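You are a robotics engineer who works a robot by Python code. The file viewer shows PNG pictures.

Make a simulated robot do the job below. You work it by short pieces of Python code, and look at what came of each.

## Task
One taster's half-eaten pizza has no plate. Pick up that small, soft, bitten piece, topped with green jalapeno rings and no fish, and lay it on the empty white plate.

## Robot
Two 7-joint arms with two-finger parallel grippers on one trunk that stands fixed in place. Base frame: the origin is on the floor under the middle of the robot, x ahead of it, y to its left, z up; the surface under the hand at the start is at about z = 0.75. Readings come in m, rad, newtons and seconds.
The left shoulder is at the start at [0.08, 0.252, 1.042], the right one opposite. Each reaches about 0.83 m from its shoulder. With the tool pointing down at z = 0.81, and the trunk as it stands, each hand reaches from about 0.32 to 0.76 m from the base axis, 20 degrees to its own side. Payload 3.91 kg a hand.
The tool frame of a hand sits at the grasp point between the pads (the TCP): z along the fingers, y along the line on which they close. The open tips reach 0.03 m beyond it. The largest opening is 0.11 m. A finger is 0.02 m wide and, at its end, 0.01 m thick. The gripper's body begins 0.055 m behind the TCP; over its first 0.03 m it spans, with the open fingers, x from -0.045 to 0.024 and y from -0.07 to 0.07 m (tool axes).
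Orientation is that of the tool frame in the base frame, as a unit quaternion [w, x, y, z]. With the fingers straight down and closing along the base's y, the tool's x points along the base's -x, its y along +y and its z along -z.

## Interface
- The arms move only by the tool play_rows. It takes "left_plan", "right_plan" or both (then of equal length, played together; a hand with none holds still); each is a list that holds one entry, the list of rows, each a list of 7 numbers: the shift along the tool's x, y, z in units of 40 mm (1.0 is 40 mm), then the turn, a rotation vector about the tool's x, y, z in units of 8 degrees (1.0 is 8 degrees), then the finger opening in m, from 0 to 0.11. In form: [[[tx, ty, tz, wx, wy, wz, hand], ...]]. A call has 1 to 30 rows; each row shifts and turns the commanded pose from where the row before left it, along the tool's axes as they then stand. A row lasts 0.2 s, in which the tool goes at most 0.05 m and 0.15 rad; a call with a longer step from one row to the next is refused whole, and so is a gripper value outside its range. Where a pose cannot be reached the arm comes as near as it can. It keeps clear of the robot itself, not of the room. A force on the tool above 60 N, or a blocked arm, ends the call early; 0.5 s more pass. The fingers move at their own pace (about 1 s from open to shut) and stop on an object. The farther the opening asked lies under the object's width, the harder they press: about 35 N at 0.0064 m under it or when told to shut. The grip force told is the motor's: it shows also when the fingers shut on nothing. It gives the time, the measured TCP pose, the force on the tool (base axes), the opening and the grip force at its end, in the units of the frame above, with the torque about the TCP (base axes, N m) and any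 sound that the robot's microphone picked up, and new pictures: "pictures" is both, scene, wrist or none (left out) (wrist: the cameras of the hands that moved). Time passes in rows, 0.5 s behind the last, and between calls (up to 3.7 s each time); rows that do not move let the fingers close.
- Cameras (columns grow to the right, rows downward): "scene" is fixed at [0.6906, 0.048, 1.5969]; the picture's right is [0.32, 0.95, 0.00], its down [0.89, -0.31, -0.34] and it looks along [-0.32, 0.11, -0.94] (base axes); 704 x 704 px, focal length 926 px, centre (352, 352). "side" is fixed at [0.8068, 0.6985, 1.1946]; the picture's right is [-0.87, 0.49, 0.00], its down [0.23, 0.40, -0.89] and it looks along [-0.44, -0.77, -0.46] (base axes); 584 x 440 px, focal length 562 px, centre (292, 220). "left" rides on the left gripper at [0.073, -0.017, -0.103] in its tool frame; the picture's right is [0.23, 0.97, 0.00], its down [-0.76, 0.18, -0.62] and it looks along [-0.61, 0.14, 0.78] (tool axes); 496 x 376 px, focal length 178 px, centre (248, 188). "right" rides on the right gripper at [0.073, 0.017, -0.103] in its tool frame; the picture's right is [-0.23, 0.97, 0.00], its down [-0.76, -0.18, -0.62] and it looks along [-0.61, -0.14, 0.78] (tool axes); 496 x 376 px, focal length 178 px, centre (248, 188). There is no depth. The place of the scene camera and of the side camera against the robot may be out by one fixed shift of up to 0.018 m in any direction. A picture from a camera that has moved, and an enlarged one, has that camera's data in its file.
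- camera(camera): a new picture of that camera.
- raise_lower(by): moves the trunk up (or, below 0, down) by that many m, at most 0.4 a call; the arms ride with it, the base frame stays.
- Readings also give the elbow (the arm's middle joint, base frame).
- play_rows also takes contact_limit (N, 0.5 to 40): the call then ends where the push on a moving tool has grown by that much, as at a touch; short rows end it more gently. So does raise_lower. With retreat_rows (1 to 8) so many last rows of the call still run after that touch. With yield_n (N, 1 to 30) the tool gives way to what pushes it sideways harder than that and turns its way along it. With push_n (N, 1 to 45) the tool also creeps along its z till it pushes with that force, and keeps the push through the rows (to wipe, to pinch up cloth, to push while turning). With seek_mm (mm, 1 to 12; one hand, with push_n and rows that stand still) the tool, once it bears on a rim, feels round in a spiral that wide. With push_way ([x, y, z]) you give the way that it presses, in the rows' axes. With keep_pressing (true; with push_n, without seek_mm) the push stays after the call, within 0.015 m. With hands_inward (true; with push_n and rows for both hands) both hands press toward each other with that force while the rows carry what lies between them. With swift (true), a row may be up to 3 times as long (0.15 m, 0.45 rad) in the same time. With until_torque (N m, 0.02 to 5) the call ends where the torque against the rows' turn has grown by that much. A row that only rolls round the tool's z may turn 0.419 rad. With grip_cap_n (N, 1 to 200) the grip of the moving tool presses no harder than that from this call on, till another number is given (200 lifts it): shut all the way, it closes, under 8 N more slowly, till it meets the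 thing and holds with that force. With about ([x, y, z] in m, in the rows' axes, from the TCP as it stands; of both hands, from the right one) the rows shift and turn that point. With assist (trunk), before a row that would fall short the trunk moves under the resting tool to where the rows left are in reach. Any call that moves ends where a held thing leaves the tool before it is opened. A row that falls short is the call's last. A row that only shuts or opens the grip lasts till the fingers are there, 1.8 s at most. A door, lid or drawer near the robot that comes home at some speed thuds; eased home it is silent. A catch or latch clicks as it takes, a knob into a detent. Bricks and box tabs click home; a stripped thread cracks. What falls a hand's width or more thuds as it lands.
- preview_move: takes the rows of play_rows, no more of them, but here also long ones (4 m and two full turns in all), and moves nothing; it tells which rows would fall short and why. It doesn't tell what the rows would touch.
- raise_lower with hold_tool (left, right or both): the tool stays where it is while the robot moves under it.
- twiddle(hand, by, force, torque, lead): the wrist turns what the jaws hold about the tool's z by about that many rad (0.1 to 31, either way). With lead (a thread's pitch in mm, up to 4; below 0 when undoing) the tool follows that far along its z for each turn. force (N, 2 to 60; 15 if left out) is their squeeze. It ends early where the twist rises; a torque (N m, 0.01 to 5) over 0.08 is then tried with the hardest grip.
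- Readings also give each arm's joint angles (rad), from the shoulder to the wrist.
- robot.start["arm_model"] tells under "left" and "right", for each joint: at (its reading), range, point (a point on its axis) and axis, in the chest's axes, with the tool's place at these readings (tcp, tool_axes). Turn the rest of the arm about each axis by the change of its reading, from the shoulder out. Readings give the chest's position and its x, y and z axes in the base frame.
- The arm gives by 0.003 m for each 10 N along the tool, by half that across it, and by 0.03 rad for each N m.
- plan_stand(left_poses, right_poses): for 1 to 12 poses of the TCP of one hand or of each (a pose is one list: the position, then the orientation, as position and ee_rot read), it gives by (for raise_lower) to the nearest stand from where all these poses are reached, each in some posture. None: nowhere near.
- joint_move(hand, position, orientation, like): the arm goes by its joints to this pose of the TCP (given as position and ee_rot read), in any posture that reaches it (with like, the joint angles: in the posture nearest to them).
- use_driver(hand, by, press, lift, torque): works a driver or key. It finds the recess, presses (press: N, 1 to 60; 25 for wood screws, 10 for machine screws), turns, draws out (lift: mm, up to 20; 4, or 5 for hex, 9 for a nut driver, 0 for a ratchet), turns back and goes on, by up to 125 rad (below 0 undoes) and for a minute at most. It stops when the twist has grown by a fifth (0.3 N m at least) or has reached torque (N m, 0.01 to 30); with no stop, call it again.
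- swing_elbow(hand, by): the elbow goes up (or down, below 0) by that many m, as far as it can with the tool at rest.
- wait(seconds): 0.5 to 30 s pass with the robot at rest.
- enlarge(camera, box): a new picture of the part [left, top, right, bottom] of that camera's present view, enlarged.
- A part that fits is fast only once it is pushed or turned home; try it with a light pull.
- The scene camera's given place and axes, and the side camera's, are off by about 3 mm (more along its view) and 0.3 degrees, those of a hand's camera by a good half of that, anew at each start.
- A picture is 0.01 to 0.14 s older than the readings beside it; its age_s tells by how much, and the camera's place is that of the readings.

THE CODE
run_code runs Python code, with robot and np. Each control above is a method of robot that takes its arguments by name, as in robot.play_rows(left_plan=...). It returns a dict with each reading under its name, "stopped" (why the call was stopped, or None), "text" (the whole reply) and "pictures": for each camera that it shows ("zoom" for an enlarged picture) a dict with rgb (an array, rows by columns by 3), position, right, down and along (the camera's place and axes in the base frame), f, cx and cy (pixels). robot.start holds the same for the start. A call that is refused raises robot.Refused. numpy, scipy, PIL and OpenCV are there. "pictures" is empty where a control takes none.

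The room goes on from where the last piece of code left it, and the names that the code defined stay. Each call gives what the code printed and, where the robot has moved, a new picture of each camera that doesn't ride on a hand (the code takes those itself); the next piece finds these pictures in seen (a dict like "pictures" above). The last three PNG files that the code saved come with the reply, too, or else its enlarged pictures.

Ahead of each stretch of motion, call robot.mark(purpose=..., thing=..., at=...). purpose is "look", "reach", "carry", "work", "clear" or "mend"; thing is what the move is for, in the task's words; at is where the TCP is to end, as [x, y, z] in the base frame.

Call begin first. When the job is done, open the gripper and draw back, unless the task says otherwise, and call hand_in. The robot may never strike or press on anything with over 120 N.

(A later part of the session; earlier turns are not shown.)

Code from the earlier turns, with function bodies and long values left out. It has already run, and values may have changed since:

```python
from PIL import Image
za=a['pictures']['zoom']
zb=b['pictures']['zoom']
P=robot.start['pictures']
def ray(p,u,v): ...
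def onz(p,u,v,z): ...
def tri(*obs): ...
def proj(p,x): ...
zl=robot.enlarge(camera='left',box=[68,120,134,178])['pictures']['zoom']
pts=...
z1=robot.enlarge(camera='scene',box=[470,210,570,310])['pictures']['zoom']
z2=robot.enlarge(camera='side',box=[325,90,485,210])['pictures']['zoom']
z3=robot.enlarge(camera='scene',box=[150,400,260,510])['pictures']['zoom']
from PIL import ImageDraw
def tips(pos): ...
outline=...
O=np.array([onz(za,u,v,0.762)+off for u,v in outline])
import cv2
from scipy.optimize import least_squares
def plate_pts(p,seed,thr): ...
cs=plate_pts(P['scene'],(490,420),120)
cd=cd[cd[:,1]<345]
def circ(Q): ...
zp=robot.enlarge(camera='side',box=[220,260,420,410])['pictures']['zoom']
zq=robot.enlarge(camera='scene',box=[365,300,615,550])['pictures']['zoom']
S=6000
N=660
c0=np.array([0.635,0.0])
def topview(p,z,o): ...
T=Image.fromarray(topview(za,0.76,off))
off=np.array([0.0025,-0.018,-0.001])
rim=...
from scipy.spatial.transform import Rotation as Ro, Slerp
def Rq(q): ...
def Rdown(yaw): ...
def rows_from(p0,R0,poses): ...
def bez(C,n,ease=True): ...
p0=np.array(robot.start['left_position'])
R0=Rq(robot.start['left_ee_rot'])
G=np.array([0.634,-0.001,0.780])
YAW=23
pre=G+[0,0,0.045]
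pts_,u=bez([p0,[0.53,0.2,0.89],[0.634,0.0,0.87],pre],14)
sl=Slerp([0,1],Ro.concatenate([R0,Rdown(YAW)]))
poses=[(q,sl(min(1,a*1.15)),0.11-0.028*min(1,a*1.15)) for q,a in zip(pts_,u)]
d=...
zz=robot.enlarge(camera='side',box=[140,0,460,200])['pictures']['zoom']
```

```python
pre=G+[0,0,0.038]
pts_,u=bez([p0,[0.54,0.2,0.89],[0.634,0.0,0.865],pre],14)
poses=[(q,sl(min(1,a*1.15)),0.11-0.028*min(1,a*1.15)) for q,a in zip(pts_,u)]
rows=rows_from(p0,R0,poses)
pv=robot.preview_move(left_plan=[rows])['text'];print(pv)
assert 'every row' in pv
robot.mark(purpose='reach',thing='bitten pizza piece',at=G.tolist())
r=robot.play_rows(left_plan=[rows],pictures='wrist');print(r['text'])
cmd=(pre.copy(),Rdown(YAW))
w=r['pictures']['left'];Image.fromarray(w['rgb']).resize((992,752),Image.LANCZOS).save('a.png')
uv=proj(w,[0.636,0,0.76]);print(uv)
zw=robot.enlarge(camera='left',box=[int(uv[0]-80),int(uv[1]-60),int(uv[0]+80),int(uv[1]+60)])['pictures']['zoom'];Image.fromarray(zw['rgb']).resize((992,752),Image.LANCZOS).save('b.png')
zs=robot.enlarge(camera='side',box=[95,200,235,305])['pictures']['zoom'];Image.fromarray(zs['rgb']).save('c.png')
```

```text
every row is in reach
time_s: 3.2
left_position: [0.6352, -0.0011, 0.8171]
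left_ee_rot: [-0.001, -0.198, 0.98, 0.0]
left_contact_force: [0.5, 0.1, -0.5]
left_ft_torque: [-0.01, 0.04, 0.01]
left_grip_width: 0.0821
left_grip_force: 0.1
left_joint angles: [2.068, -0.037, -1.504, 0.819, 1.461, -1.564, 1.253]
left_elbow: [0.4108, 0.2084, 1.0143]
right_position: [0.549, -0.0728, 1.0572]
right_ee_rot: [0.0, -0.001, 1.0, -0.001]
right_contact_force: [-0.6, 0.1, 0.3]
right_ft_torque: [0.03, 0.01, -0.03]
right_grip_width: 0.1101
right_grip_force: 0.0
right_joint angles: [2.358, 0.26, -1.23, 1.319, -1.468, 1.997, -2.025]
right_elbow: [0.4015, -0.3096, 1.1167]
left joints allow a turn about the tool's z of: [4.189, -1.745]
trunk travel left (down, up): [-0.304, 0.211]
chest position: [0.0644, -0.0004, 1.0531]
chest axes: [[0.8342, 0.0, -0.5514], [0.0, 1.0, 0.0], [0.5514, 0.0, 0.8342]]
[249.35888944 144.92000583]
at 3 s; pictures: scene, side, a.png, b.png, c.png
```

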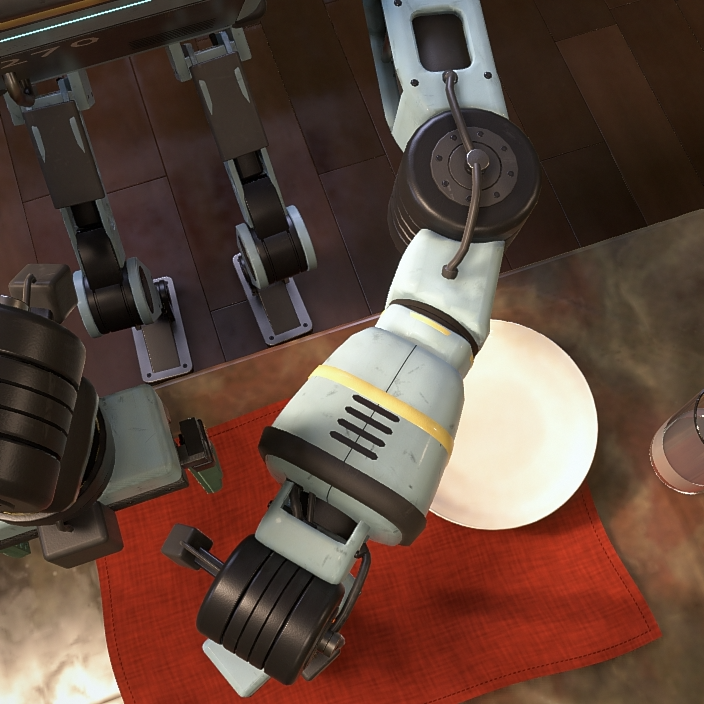

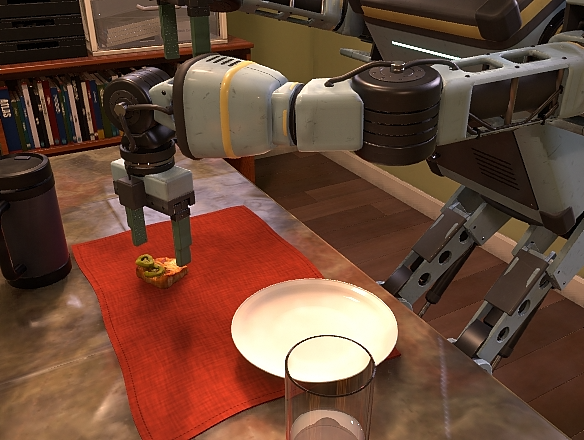

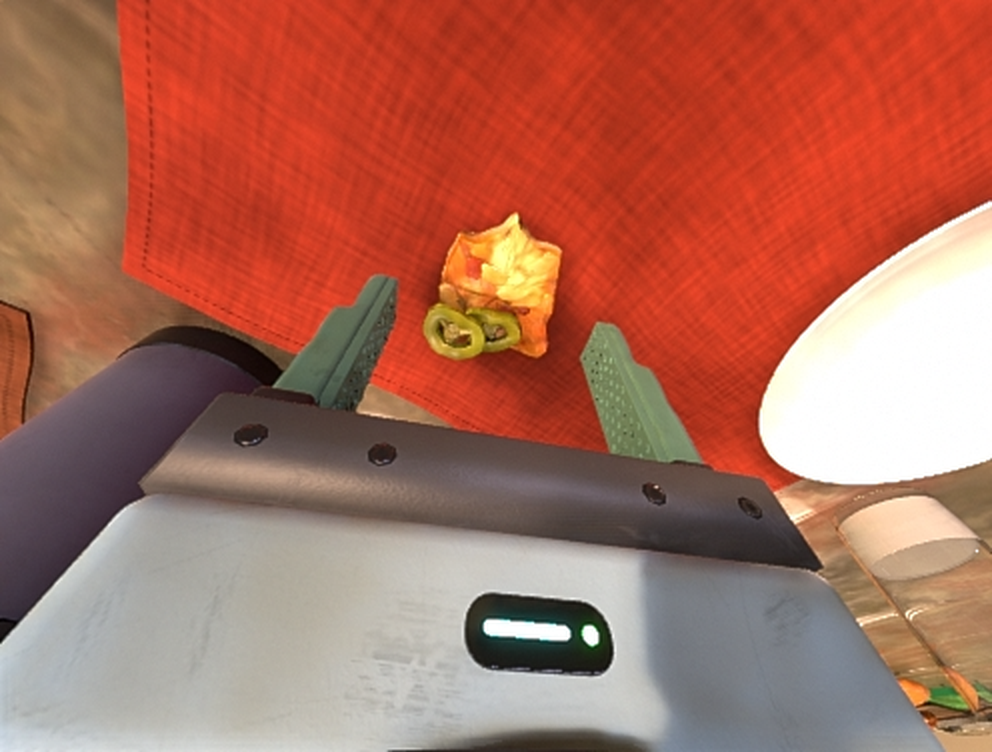

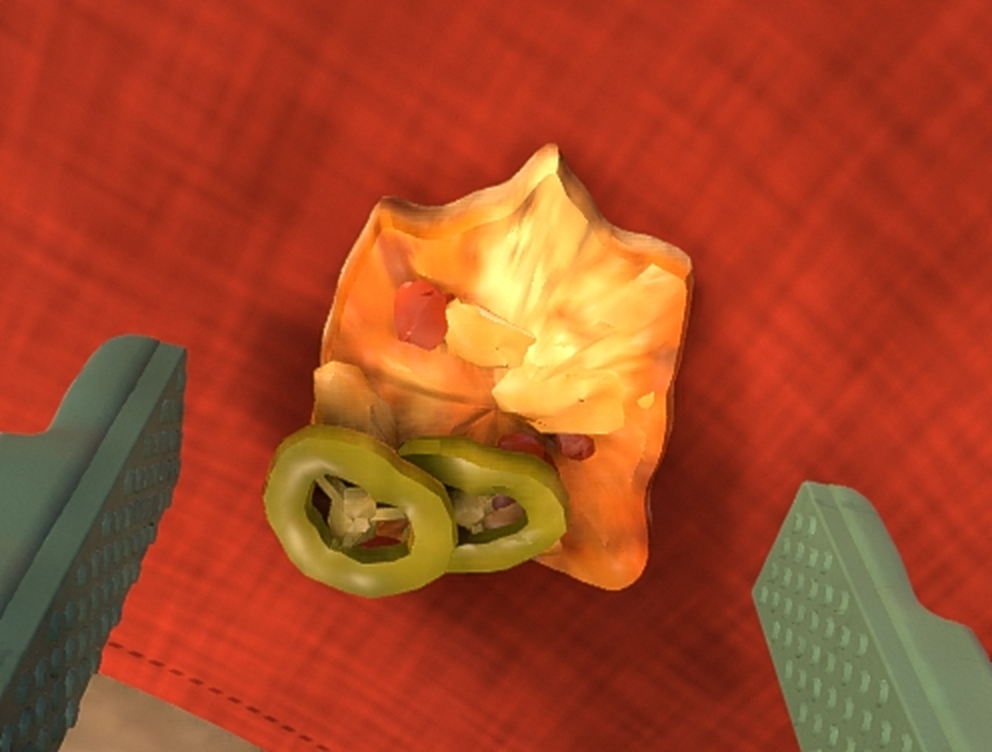

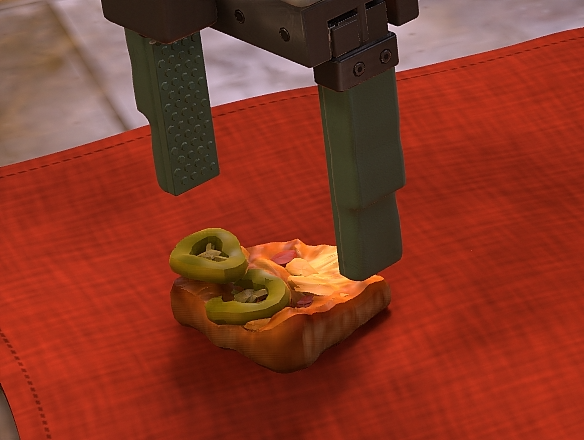

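```python
wp={'ring':(352,515),'ring2':(470,510),'top':(688,277),'bite':(555,173),'left':(380,217),'tom1':(574,446),'tom2':(420,314)}
def sh(p,o): q=dict(p);q['position']=p['position']+o;return q
for k,v in wp.items():
    a=(zw,v[0]/2,v[1]/2)
    print(k,tri(a,(zl,*pts[k][3])),tri(a,(sh(zb,off),*pts[k][1])),(tri((za,*pts[k][0]),(zb,*pts[k][1]))[0]+off).round(4))
pc=np.array(r['left_position']);Rc=Rq(r['left_ee_rot'])
for s in(-1,1):
    for dx in(-.01,.01):
        t=pc+Rc.apply([dx,s*.041,.03]);print(s,dx,(proj(zw,t)*2).round(),proj(sh(zs,off),t).round())
# mat height: texture correlation between the two left-camera views and the scene view
def ortho(p,z,c,half=0.035,n=200):
    g=np.linspace(-half,half,n);X=np.stack([*np.meshgrid(c[0]+g,c[1]+g,indexing='ij'),np.full((n,n),z)],-1)-p['position']
    w_=X@p['along'];im=cv2.remap(p['rgb'][...,0].astype('f4'),(p['cx']-.5+p['f']*(X@p['right'])/w_).astype('f4'),(p['cy']-.5+p['f']*(X@p['down'])/w_).astype('f4'),cv2.INTER_LINEAR)
    return im
for nm,v in dict(L1=(378,208),L2=(340,275),L3=(321,350),L4=(314,420),R1=(692,275),R2=(675,380),R3=(660,460),R4=(647,560)).items():
    print(nm,Rc.inv().apply(onz(zw,v[0]/2,v[1]/2,0.758)-pc).round(4))
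print('ring edge',Rc.inv().apply(onz(zw,264/2,495/2,0.775)-pc).round(4))
print('bottom of bite tip',tri((zw,552/2,144/2),(zl,172,73)))
for z in (.744,.746,.748,.75): print(z,[Rc.inv().apply(onz(sh(zb,off),*q,z)-pc).round(4) for q in((350,334),(400,298),(455,253))])
```

```text
ring (array([ 0.6604, -0.0101,  0.7775]), [0.0002, 0.0002]) (array([ 0.6589, -0.0098,  0.7781]), [0.0013, 0.0013]) [ 0.6582 -0.011   0.7766]
ring2 (array([0.6526, 0.0067, 0.7693]), [0.0006, 0.0006]) (array([0.6519, 0.0075, 0.769 ]), [0.0016, 0.0016]) [0.6512 0.0059 0.7672]
top (array([0.6043, 0.0127, 0.7587]), [0.0018, 0.0018]) (array([0.6054, 0.0119, 0.7628]), [0.0002, 0.0002]) [0.605  0.0101 0.7617]
bite (array([ 0.6045, -0.0132,  0.763 ]), [0.0008, 0.0008]) (array([ 0.6049, -0.0126,  0.7627]), [0.0005, 0.0005]) [ 0.6037 -0.015   0.761 ]
left (array([ 0.6247, -0.0292,  0.7618]), [0.0002, 0.0002]) (array([ 0.6237, -0.0288,  0.7622]), [0.0011, 0.0011]) [ 0.6231 -0.0299  0.7611]
tom1 (array([0.6354, 0.0147, 0.7655]), [0.0003, 0.0003]) (array([0.635 , 0.0152, 0.7651]), [0.0009, 0.0009]) [0.6339 0.0136 0.7637]
tom2 (array([ 0.6319, -0.0173,  0.7648]), [0.0005, 0.0005]) (array([ 0.6317, -0.0168,  0.7646]), [0.0008, 0.0008]) [ 0.631  -0.0182  0.7633]
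-1 -0.01 [194. 459.] [178. 197.]
-1 0.01 [204. 324.] [224. 174.]
1 -0.01 [747. 570.] [340. 275.]
1 0.01 [800. 455.] [386. 249.]
L1 [ 0.0202 -0.0225  0.0591]
L2 [ 0.0092 -0.0264  0.0591]
L3 [-0.0034 -0.0276  0.0591]
L4 [-0.0157 -0.0271  0.0591]
R1 [0.0214 0.0254 0.0592]
R2 [0.0046 0.0286 0.0591]
R3 [-0.0097  0.0309  0.0591]
R4 [-0.0296  0.0351  0.0591]
ring edge [-0.0212 -0.032   0.042 ]
bottom of bite tip (array([ 0.6037, -0.0141,  0.755 ]), [0.0002, 0.0002])
0.744 [array([-0.01  ,  0.0211,  0.0731]), array([0.0079, 0.019 , 0.0731]), array([0.03  , 0.0146, 0.0732])]
0.746 [array([-0.0118,  0.0235,  0.0711]), array([0.006 , 0.0214, 0.0711]), array([0.028 , 0.0171, 0.0712])]
0.748 [array([-0.0137,  0.0259,  0.0691]), array([0.0041, 0.0238, 0.0691]), array([0.026 , 0.0195, 0.0692])]
0.75 [array([-0.0155,  0.0283,  0.0671]), array([0.0021, 0.0262, 0.0671]), array([0.024 , 0.0219, 0.0672])]
at 3 s; pictures: none, as the robot has not moved
```

```python
robot.mark(purpose='reach',thing='bitten pizza piece',at=[0.635,0.0,0.782])
dz=[0.009,0.011,0.009,0.006]
rows=[[0,0.001/4/0.04,d/0.04,0,0,0,0.082] for d in dz]
r=robot.play_rows(left_plan=[rows],contact_limit=4);print(r['stopped'],r['left_position'],r['left_contact_force'])
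if r['stopped'] is None:
    r=robot.play_rows(left_plan=[[[0,0,0,0,0,0,0.0]]],grip_cap_n=3,pictures='wrist');print(r['text'])
def look(box_side=[95,200,235,305]):
    global zw,zs
    zw=robot.enlarge(camera='left',box=[168,105,328,225])['pictures']['zoom'];Image.fromarray(zw['rgb']).resize((992,752),Image.LANCZOS).save('b.png')
    zs=robot.enlarge(camera='side',box=box_side)['pictures']['zoom'];Image.fromarray(zs['rgb']).save('c.png')
look()
```

```text
None [0.634, 0.0019, 0.7823] [-0.9, 0.2, 0.3]
time_s: 7.8
left_position: [0.6341, 0.0018, 0.7823]
left_ee_rot: [0.0, -0.198, 0.98, 0.0]
left_contact_force: [0.1, 0.1, 0.1]
left_mean force: [-0.01, 0.19, 0.0]
left_ft_torque: [0.02, 0.01, 0.02]
left_grip_width: 0.0475
left_grip_force: 1.8
left_joint angles: [2.021, -0.038, -1.552, 0.805, 1.457, -1.496, 1.246]
left_elbow: [0.41, 0.2077, 0.9975]
right_position: [0.5489, -0.0728, 1.0573]
right_ee_rot: [0.0, -0.001, 1.0, -0.001]
right_contact_force: [0.3, 0.0, -0.6]
right_mean force: [0.14, 0.01, 0.07]
right_ft_torque: [-0.01, -0.01, 0.0]
right_grip_width: 0.1101
right_grip_force: 0.0
right_joint angles: [2.354, 0.26, -1.23, 1.321, -1.468, 1.995, -2.025]
right_elbow: [0.4015, -0.3096, 1.1167]
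left joints allow a turn about the tool's z of: [4.189, -1.745]
trunk travel left (down, up): [-0.304, 0.211]
chest position: [0.0627, 0.0008, 1.0531]
chest axes: [[0.8347, 0.0, -0.5506], [0.0, 1.0, 0.0], [0.5506, 0.0, 0.8347]]
at 8 s; pictures: scene, side, b.png, c.png
```

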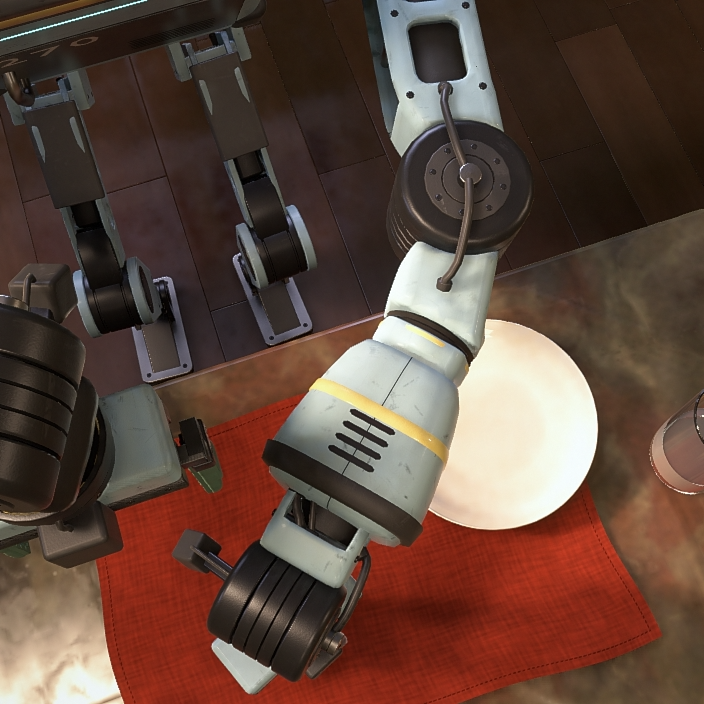

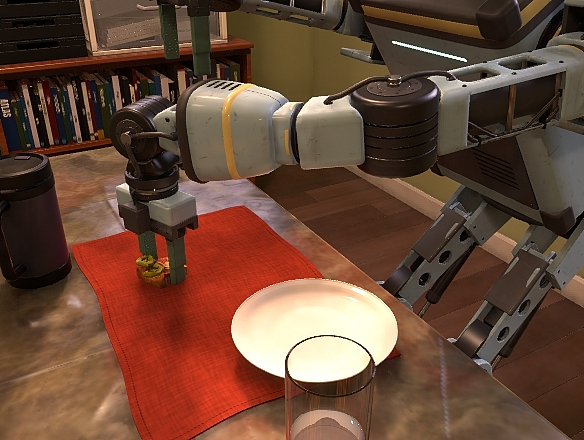

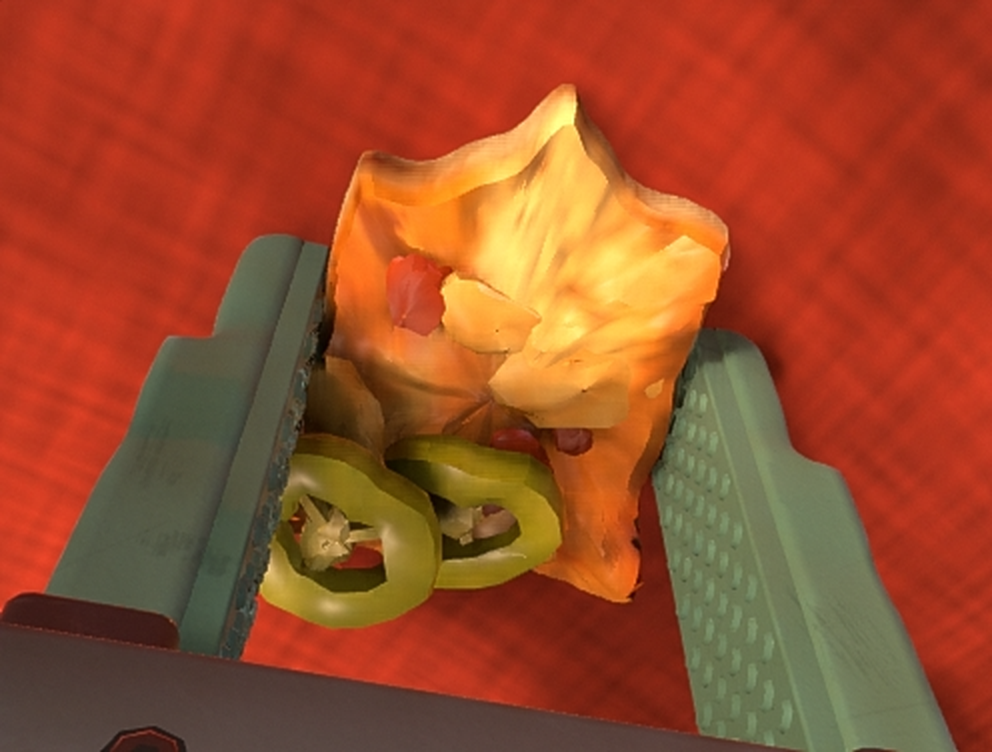

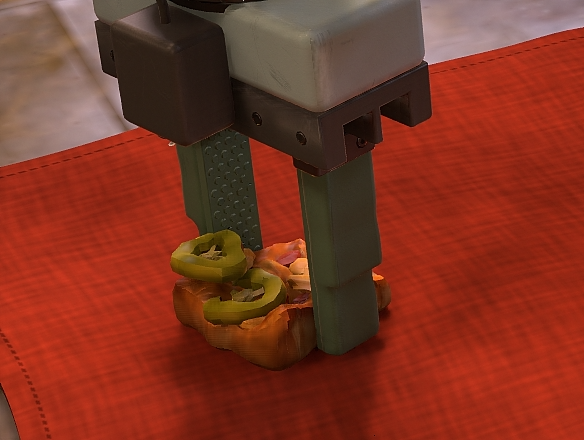

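```python
c=robot.camera(camera='left');print({k:v for k,v in c.items() if k!='pictures'})
look()
pg=np.array(r['left_position']);Rg=Rdown(YAW)
PL=np.array([0.520,0.223])
above=np.array([*PL,0.815])
pts_,u=bez([pg,pg+[0,0,0.09],[PL[0]+0.01,PL[1]-0.02,0.885],above],15)
print(pts_.round(3))
poses=[(q,Rg,0.045) for q in pts_]
print(robot.preview_move(left_plan=[rows_from(pg,Rg,poses+[([*PL,0.785],Rg,0.045)])])['text'])
```

```text
{'stopped': None, 'text': 'taken', 'taken': ''}
[[0.634 0.003 0.792]
 [0.632 0.007 0.805]
 [0.627 0.016 0.819]
 [0.62  0.03  0.833]
 [0.61  0.048 0.843]
 [0.599 0.069 0.852]
 [0.587 0.092 0.857]
 [0.575 0.115 0.86 ]
 [0.563 0.139 0.86 ]
 [0.552 0.161 0.857]
 [0.542 0.181 0.852]
 [0.533 0.198 0.844]
 [0.526 0.211 0.834]
 [0.522 0.219 0.824]
 [0.52  0.223 0.815]]
every row is in reach
at 8 s; pictures: scene, side, b.png, c.png
```

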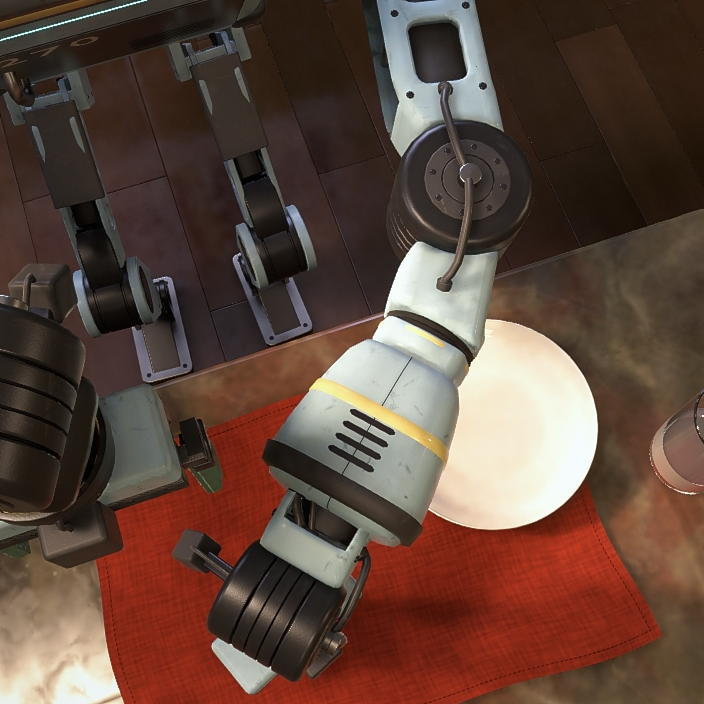

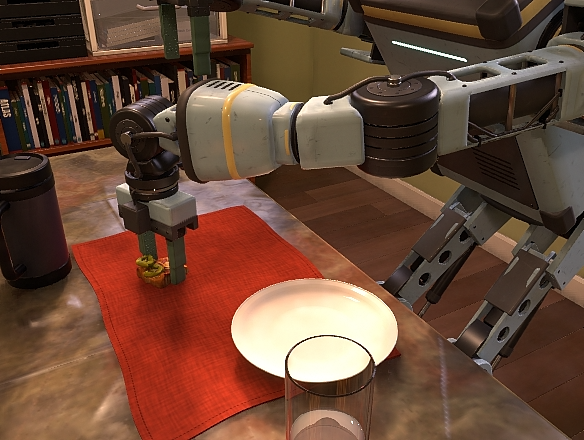

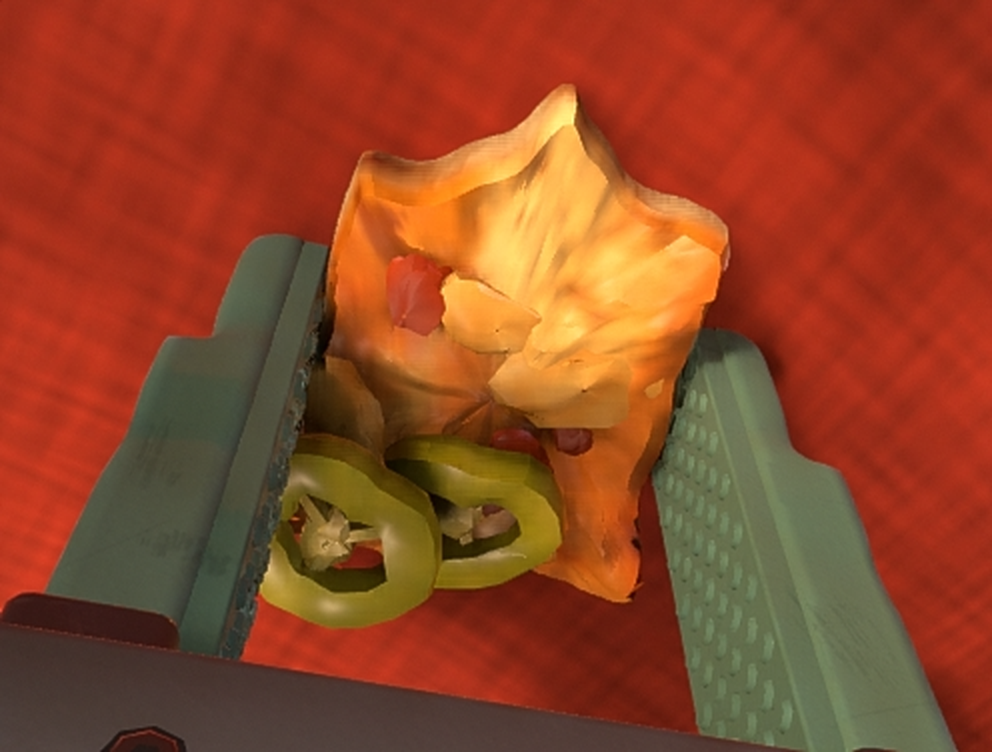

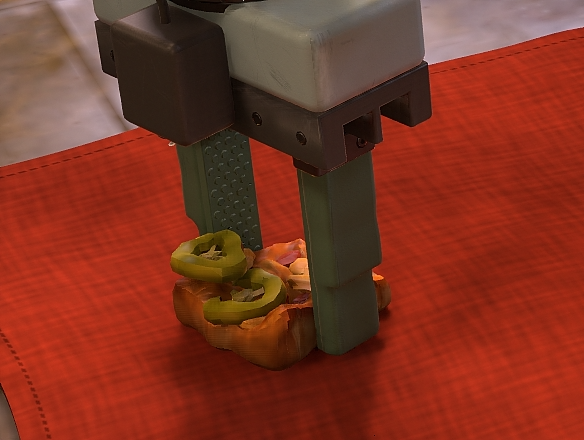

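```python
robot.mark(purpose='carry',thing='bitten pizza piece',at=[0.520,0.223,0.790])
poses=[(q,Rg,0.0) for q in pts_]
crows=rows_from(pg,Rg,poses)
r=robot.play_rows(left_plan=[crows[:2]])
print(r['stopped'],r['left_position'],r['left_contact_force'],r['left_grip_width'],r['left_grip_force'])
look()
```

```text
None [0.6314, 0.005, 0.805] [-0.1, 0.9, -0.5] 0.0441 1.6
at 9 s; pictures: scene, side, b.png, c.png
```

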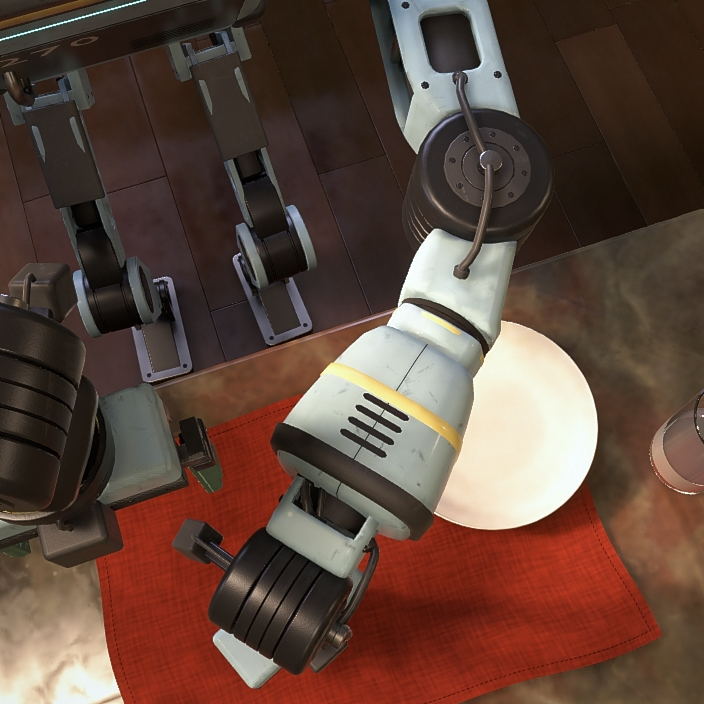

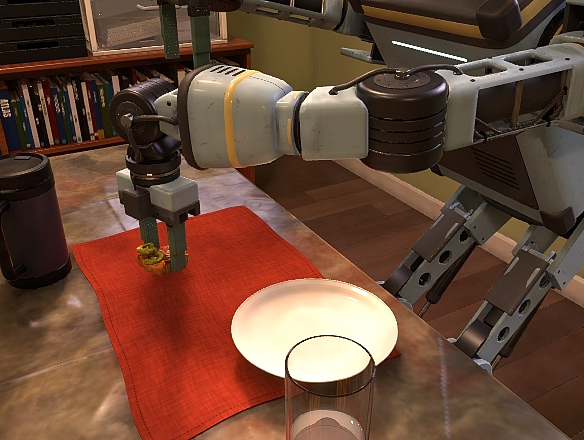

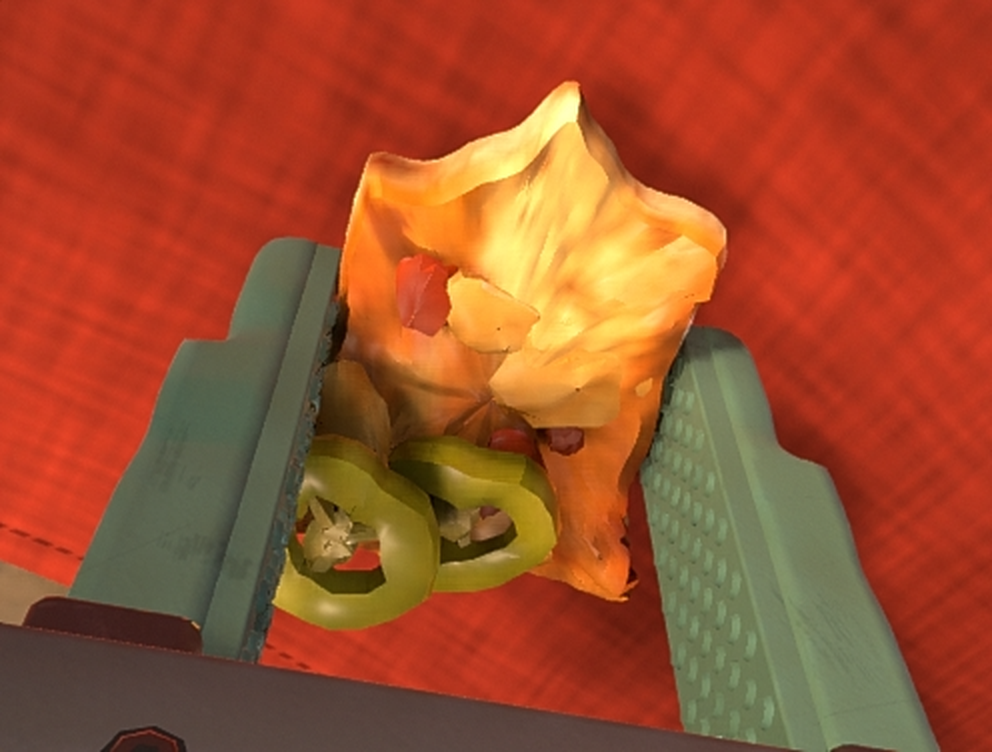

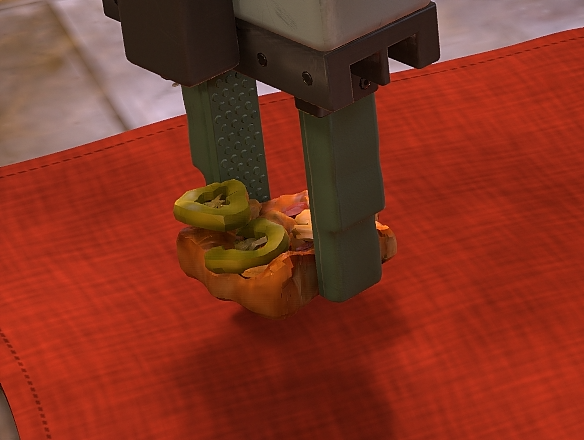

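```python
rows=[row[:6]+[0.044] for row in crows[2:]]
r=robot.play_rows(left_plan=[rows])
print(r['text'])
look([225,260,405,395])
```

```text
time_s: 11.6
left_position: [0.52, 0.2209, 0.8164]
left_ee_rot: [0.001, -0.199, 0.98, 0.0]
left_contact_force: [-0.1, -0.2, -0.7]
left_ft_torque: [-0.02, 0.0, 0.0]
left_grip_width: 0.0438
left_grip_force: 1.5
left_joint angles: [2.018, 0.789, -1.503, 1.81, 1.47, -1.566, 1.419]
left_elbow: [0.3331, 0.4663, 1.0097]
right_position: [0.5489, -0.0727, 1.0573]
right_ee_rot: [0.0, -0.001, 1.0, -0.001]
right_contact_force: [0.2, -0.1, -0.1]
right_ft_torque: [0.0, 0.04, 0.0]
right_grip_width: 0.1101
right_grip_force: 0.1
right_joint angles: [2.353, 0.26, -1.23, 1.323, -1.47, 1.993, -2.025]
right_elbow: [0.3994, -0.3098, 1.1175]
left joints allow a turn about the tool's z of: [4.363, -1.571]
trunk travel left (down, up): [-0.304, 0.211]
chest position: [0.0635, 0.0011, 1.0546]
chest axes: [[0.8354, 0.0, -0.5497], [0.0, 1.0, -0.0001], [0.5497, 0.0001, 0.8354]]
at 12 s; pictures: scene, side, b.png, c.png
```

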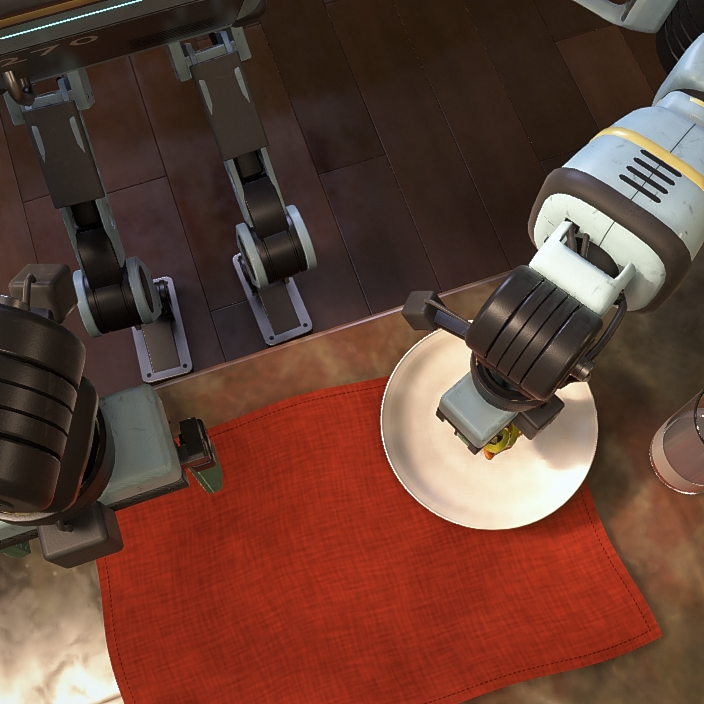

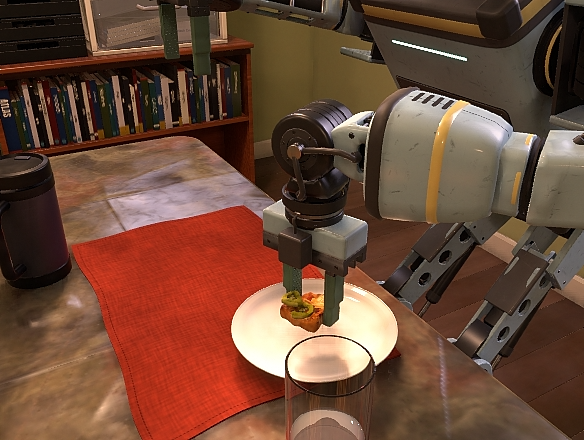

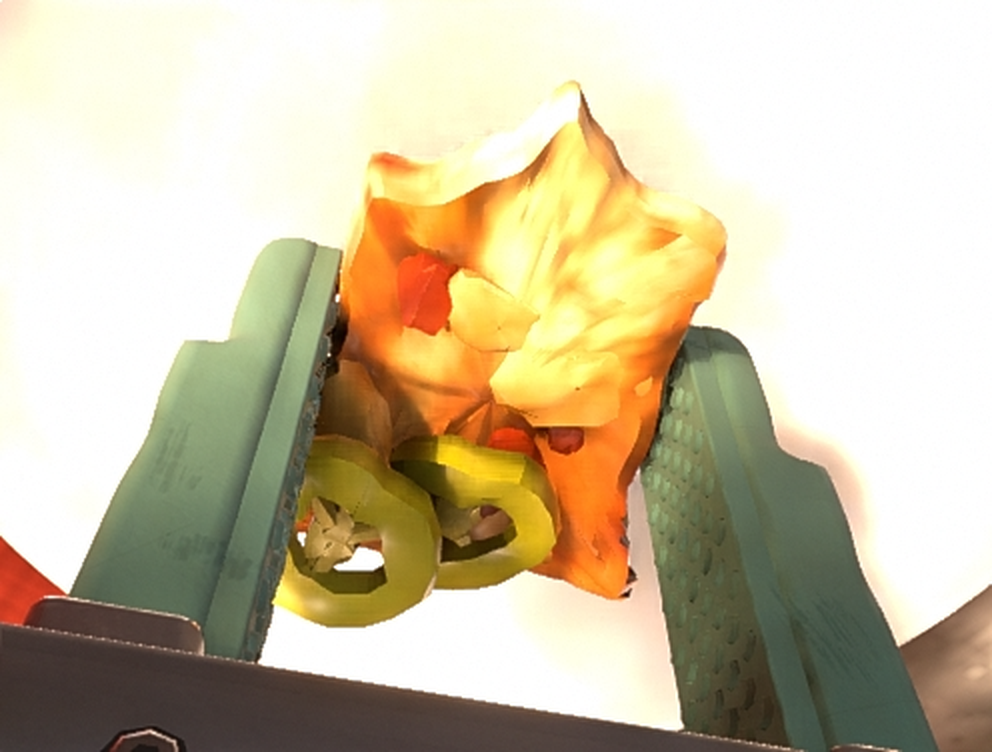

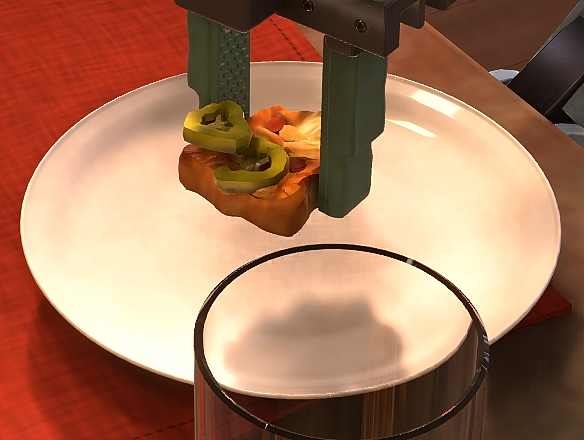

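```python
for z in(.752,.756,.76,.764):
    print(z,np.linalg.norm(onz(zp,277,138,z)[:2]-[.5173,.241]).round(4),np.linalg.norm(onz(zq,181,340,z)[:2]-[.5173,.241]).round(4))
dz=[0.005,0.005,0.004,0.003,0.002]+[0.0015]*8
dxy=Rg.inv().apply([0,0.002,0])/5/0.04
rows=[[float(dxy[0])*(i<5),float(dxy[1])*(i<5),d/0.04,0,0,0,0.044] for i,d in enumerate(dz)]
r=robot.play_rows(left_plan=[rows],contact_limit=1.5)
print(r['stopped'],r['left_position'],r['left_contact_force'],r['left_grip_width'],r['left_grip_force'])
look([260,290,370,372])
```

```text
0.752 0.0615 0.0536
0.756 0.056 0.0539
0.76 0.0506 0.0541
0.764 0.0451 0.0544
stopped in row 13 (left hand): the force on the tool changed by as much as was asked; the commanded pose now lies on the row's line, as far along as the tool got [0.5196, 0.2245, 0.7889] [-0.2, -0.8, -0.1] 0.0438 1.7
at 15 s; pictures: scene, side, b.png, c.png
```

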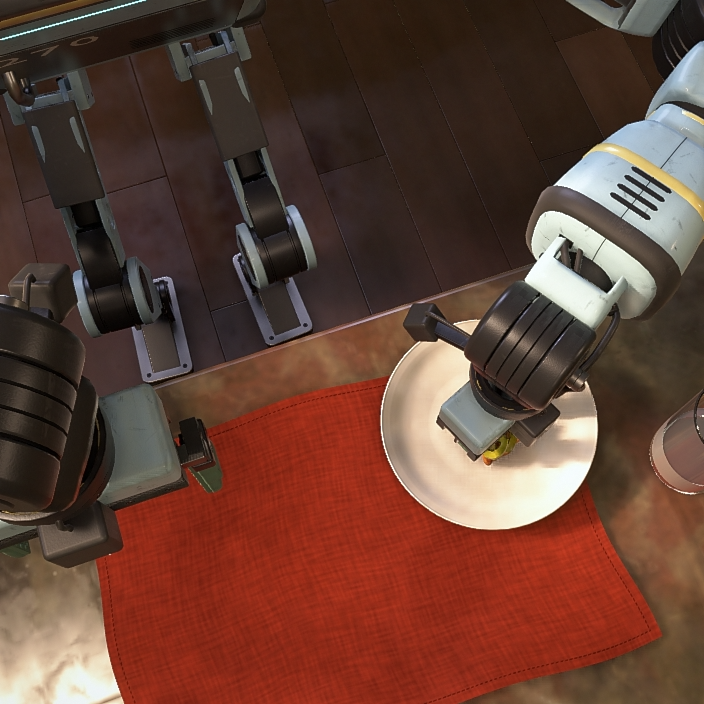

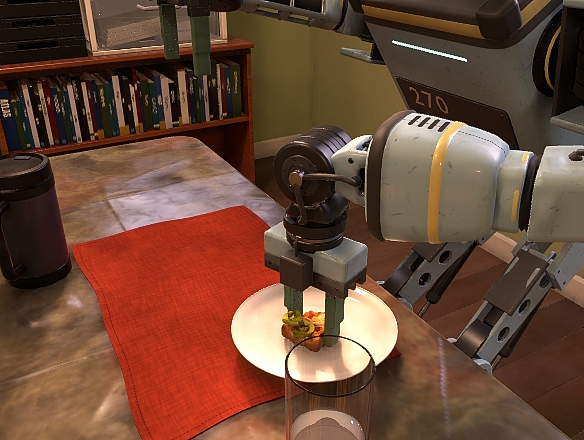

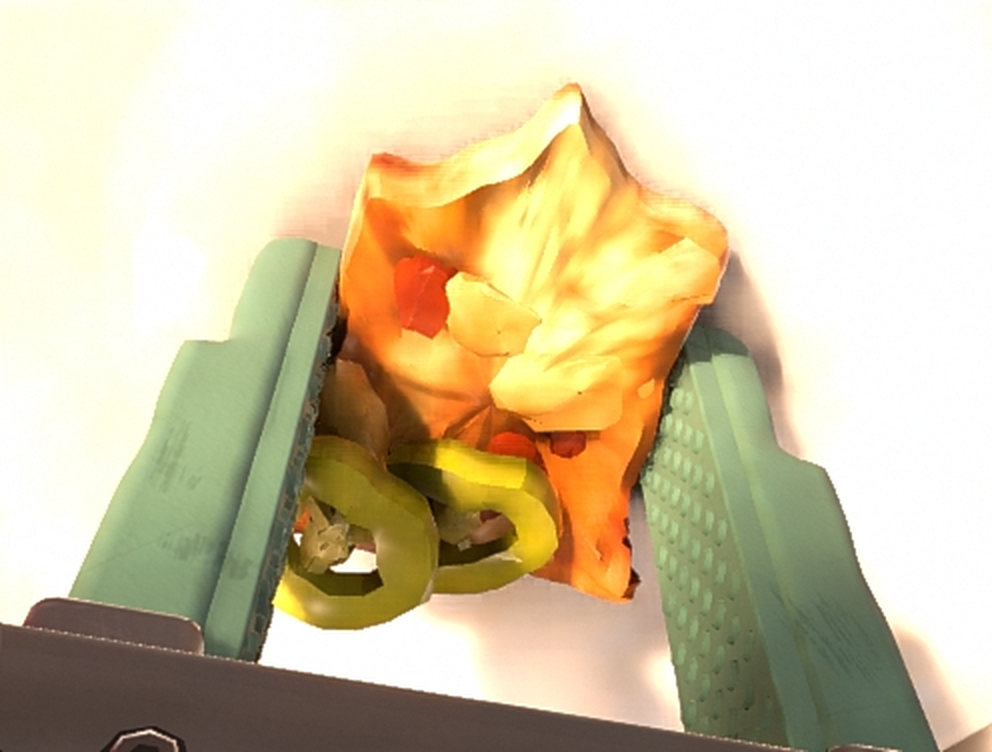

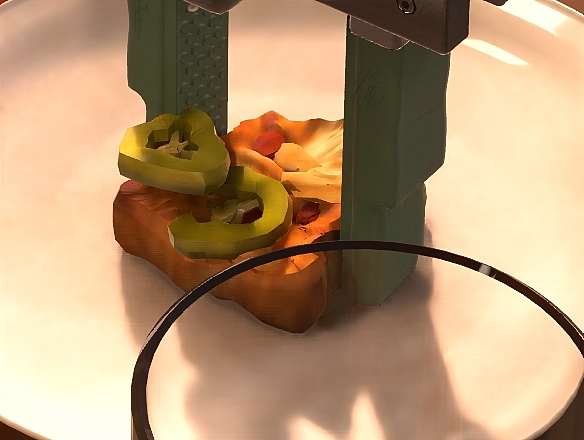

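```python
pe=np.array(r['left_position'])+[0,0,0.14]
robot.mark(purpose='clear',thing='bitten pizza piece',at=pe.round(3).tolist())
r=robot.play_rows(left_plan=[[[0,0,0,0,0,0,0.076]]+[[0,0,-d/0.04,0,0,0,0.076] for d in(0.004,0.012,0.024,0.034,0.034,0.022,0.010)]])
print(r['stopped'],r['left_position'],r['left_contact_force'],r['left_grip_width'],r['left_grip_force'])
print([l for l in r['text'].splitlines() if 'sound' in l or 'heard' in l])
look([225,260,405,395])
Image.fromarray(robot.camera(camera='left')['pictures']['left']['rgb']).resize((992,752),Image.LANCZOS).save('b.png')
Image.fromarray(robot.enlarge(camera='scene',box=[365,300,615,550])['pictures']['zoom']['rgb']).save('a.png')
```

```text
None [0.5199, 0.2236, 0.9304] [0.0, 0.1, 0.3] 0.0759 0.0
[]
at 17 s; pictures: scene, side, c.png, b.png, a.png
```

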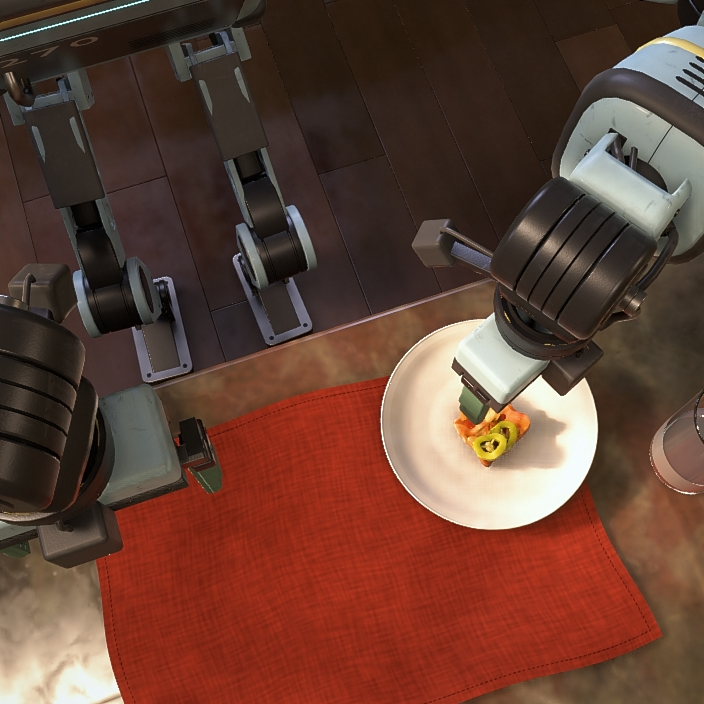

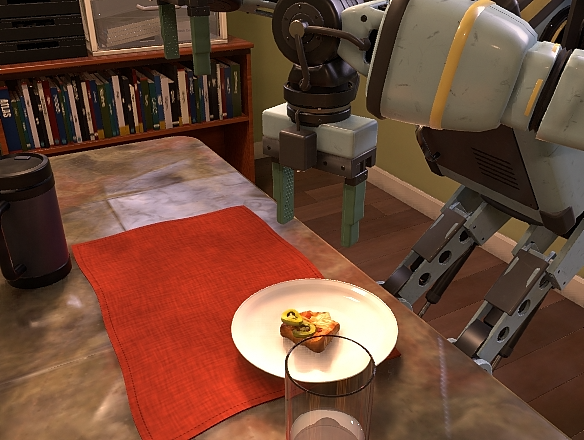

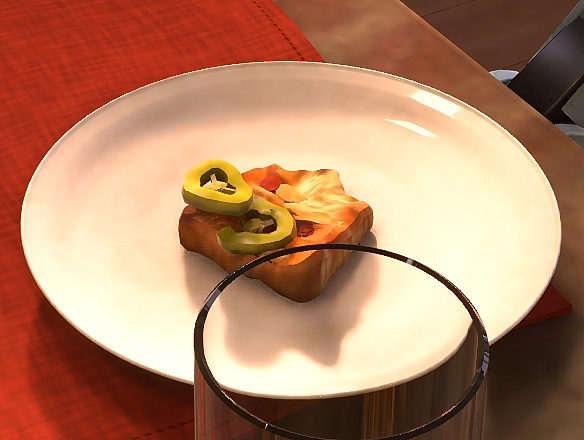

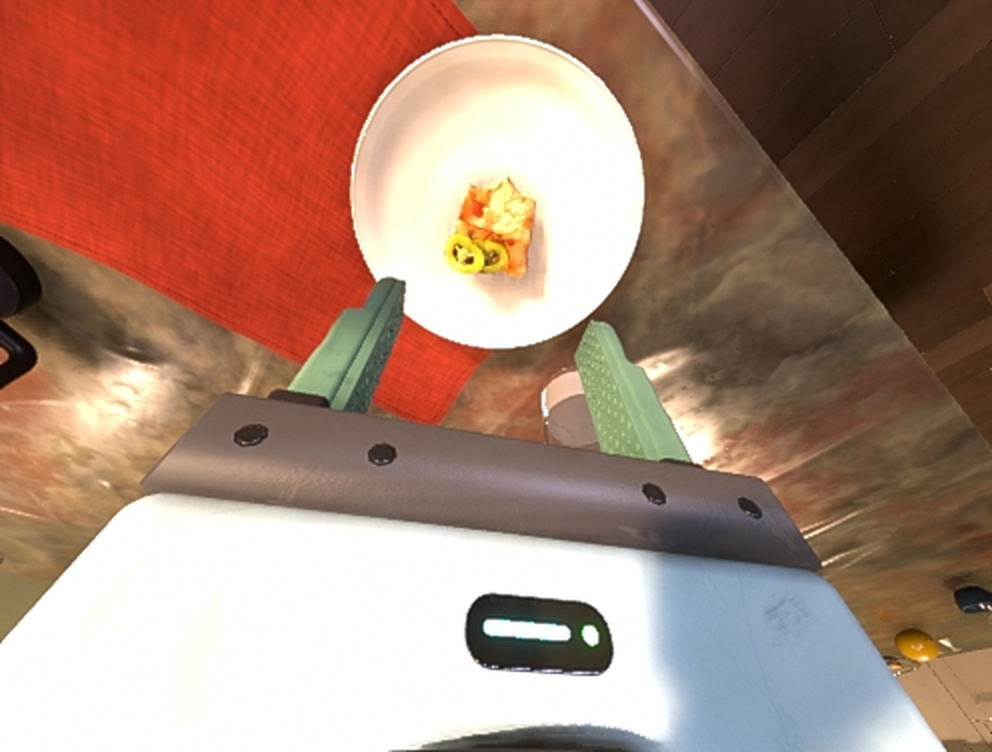

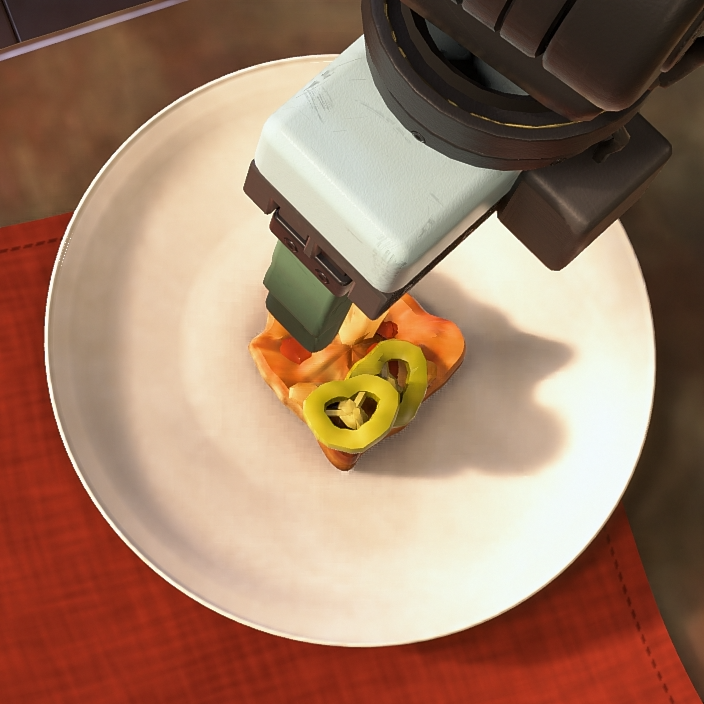

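Request:
hand_in()

```text
Handed in.
```

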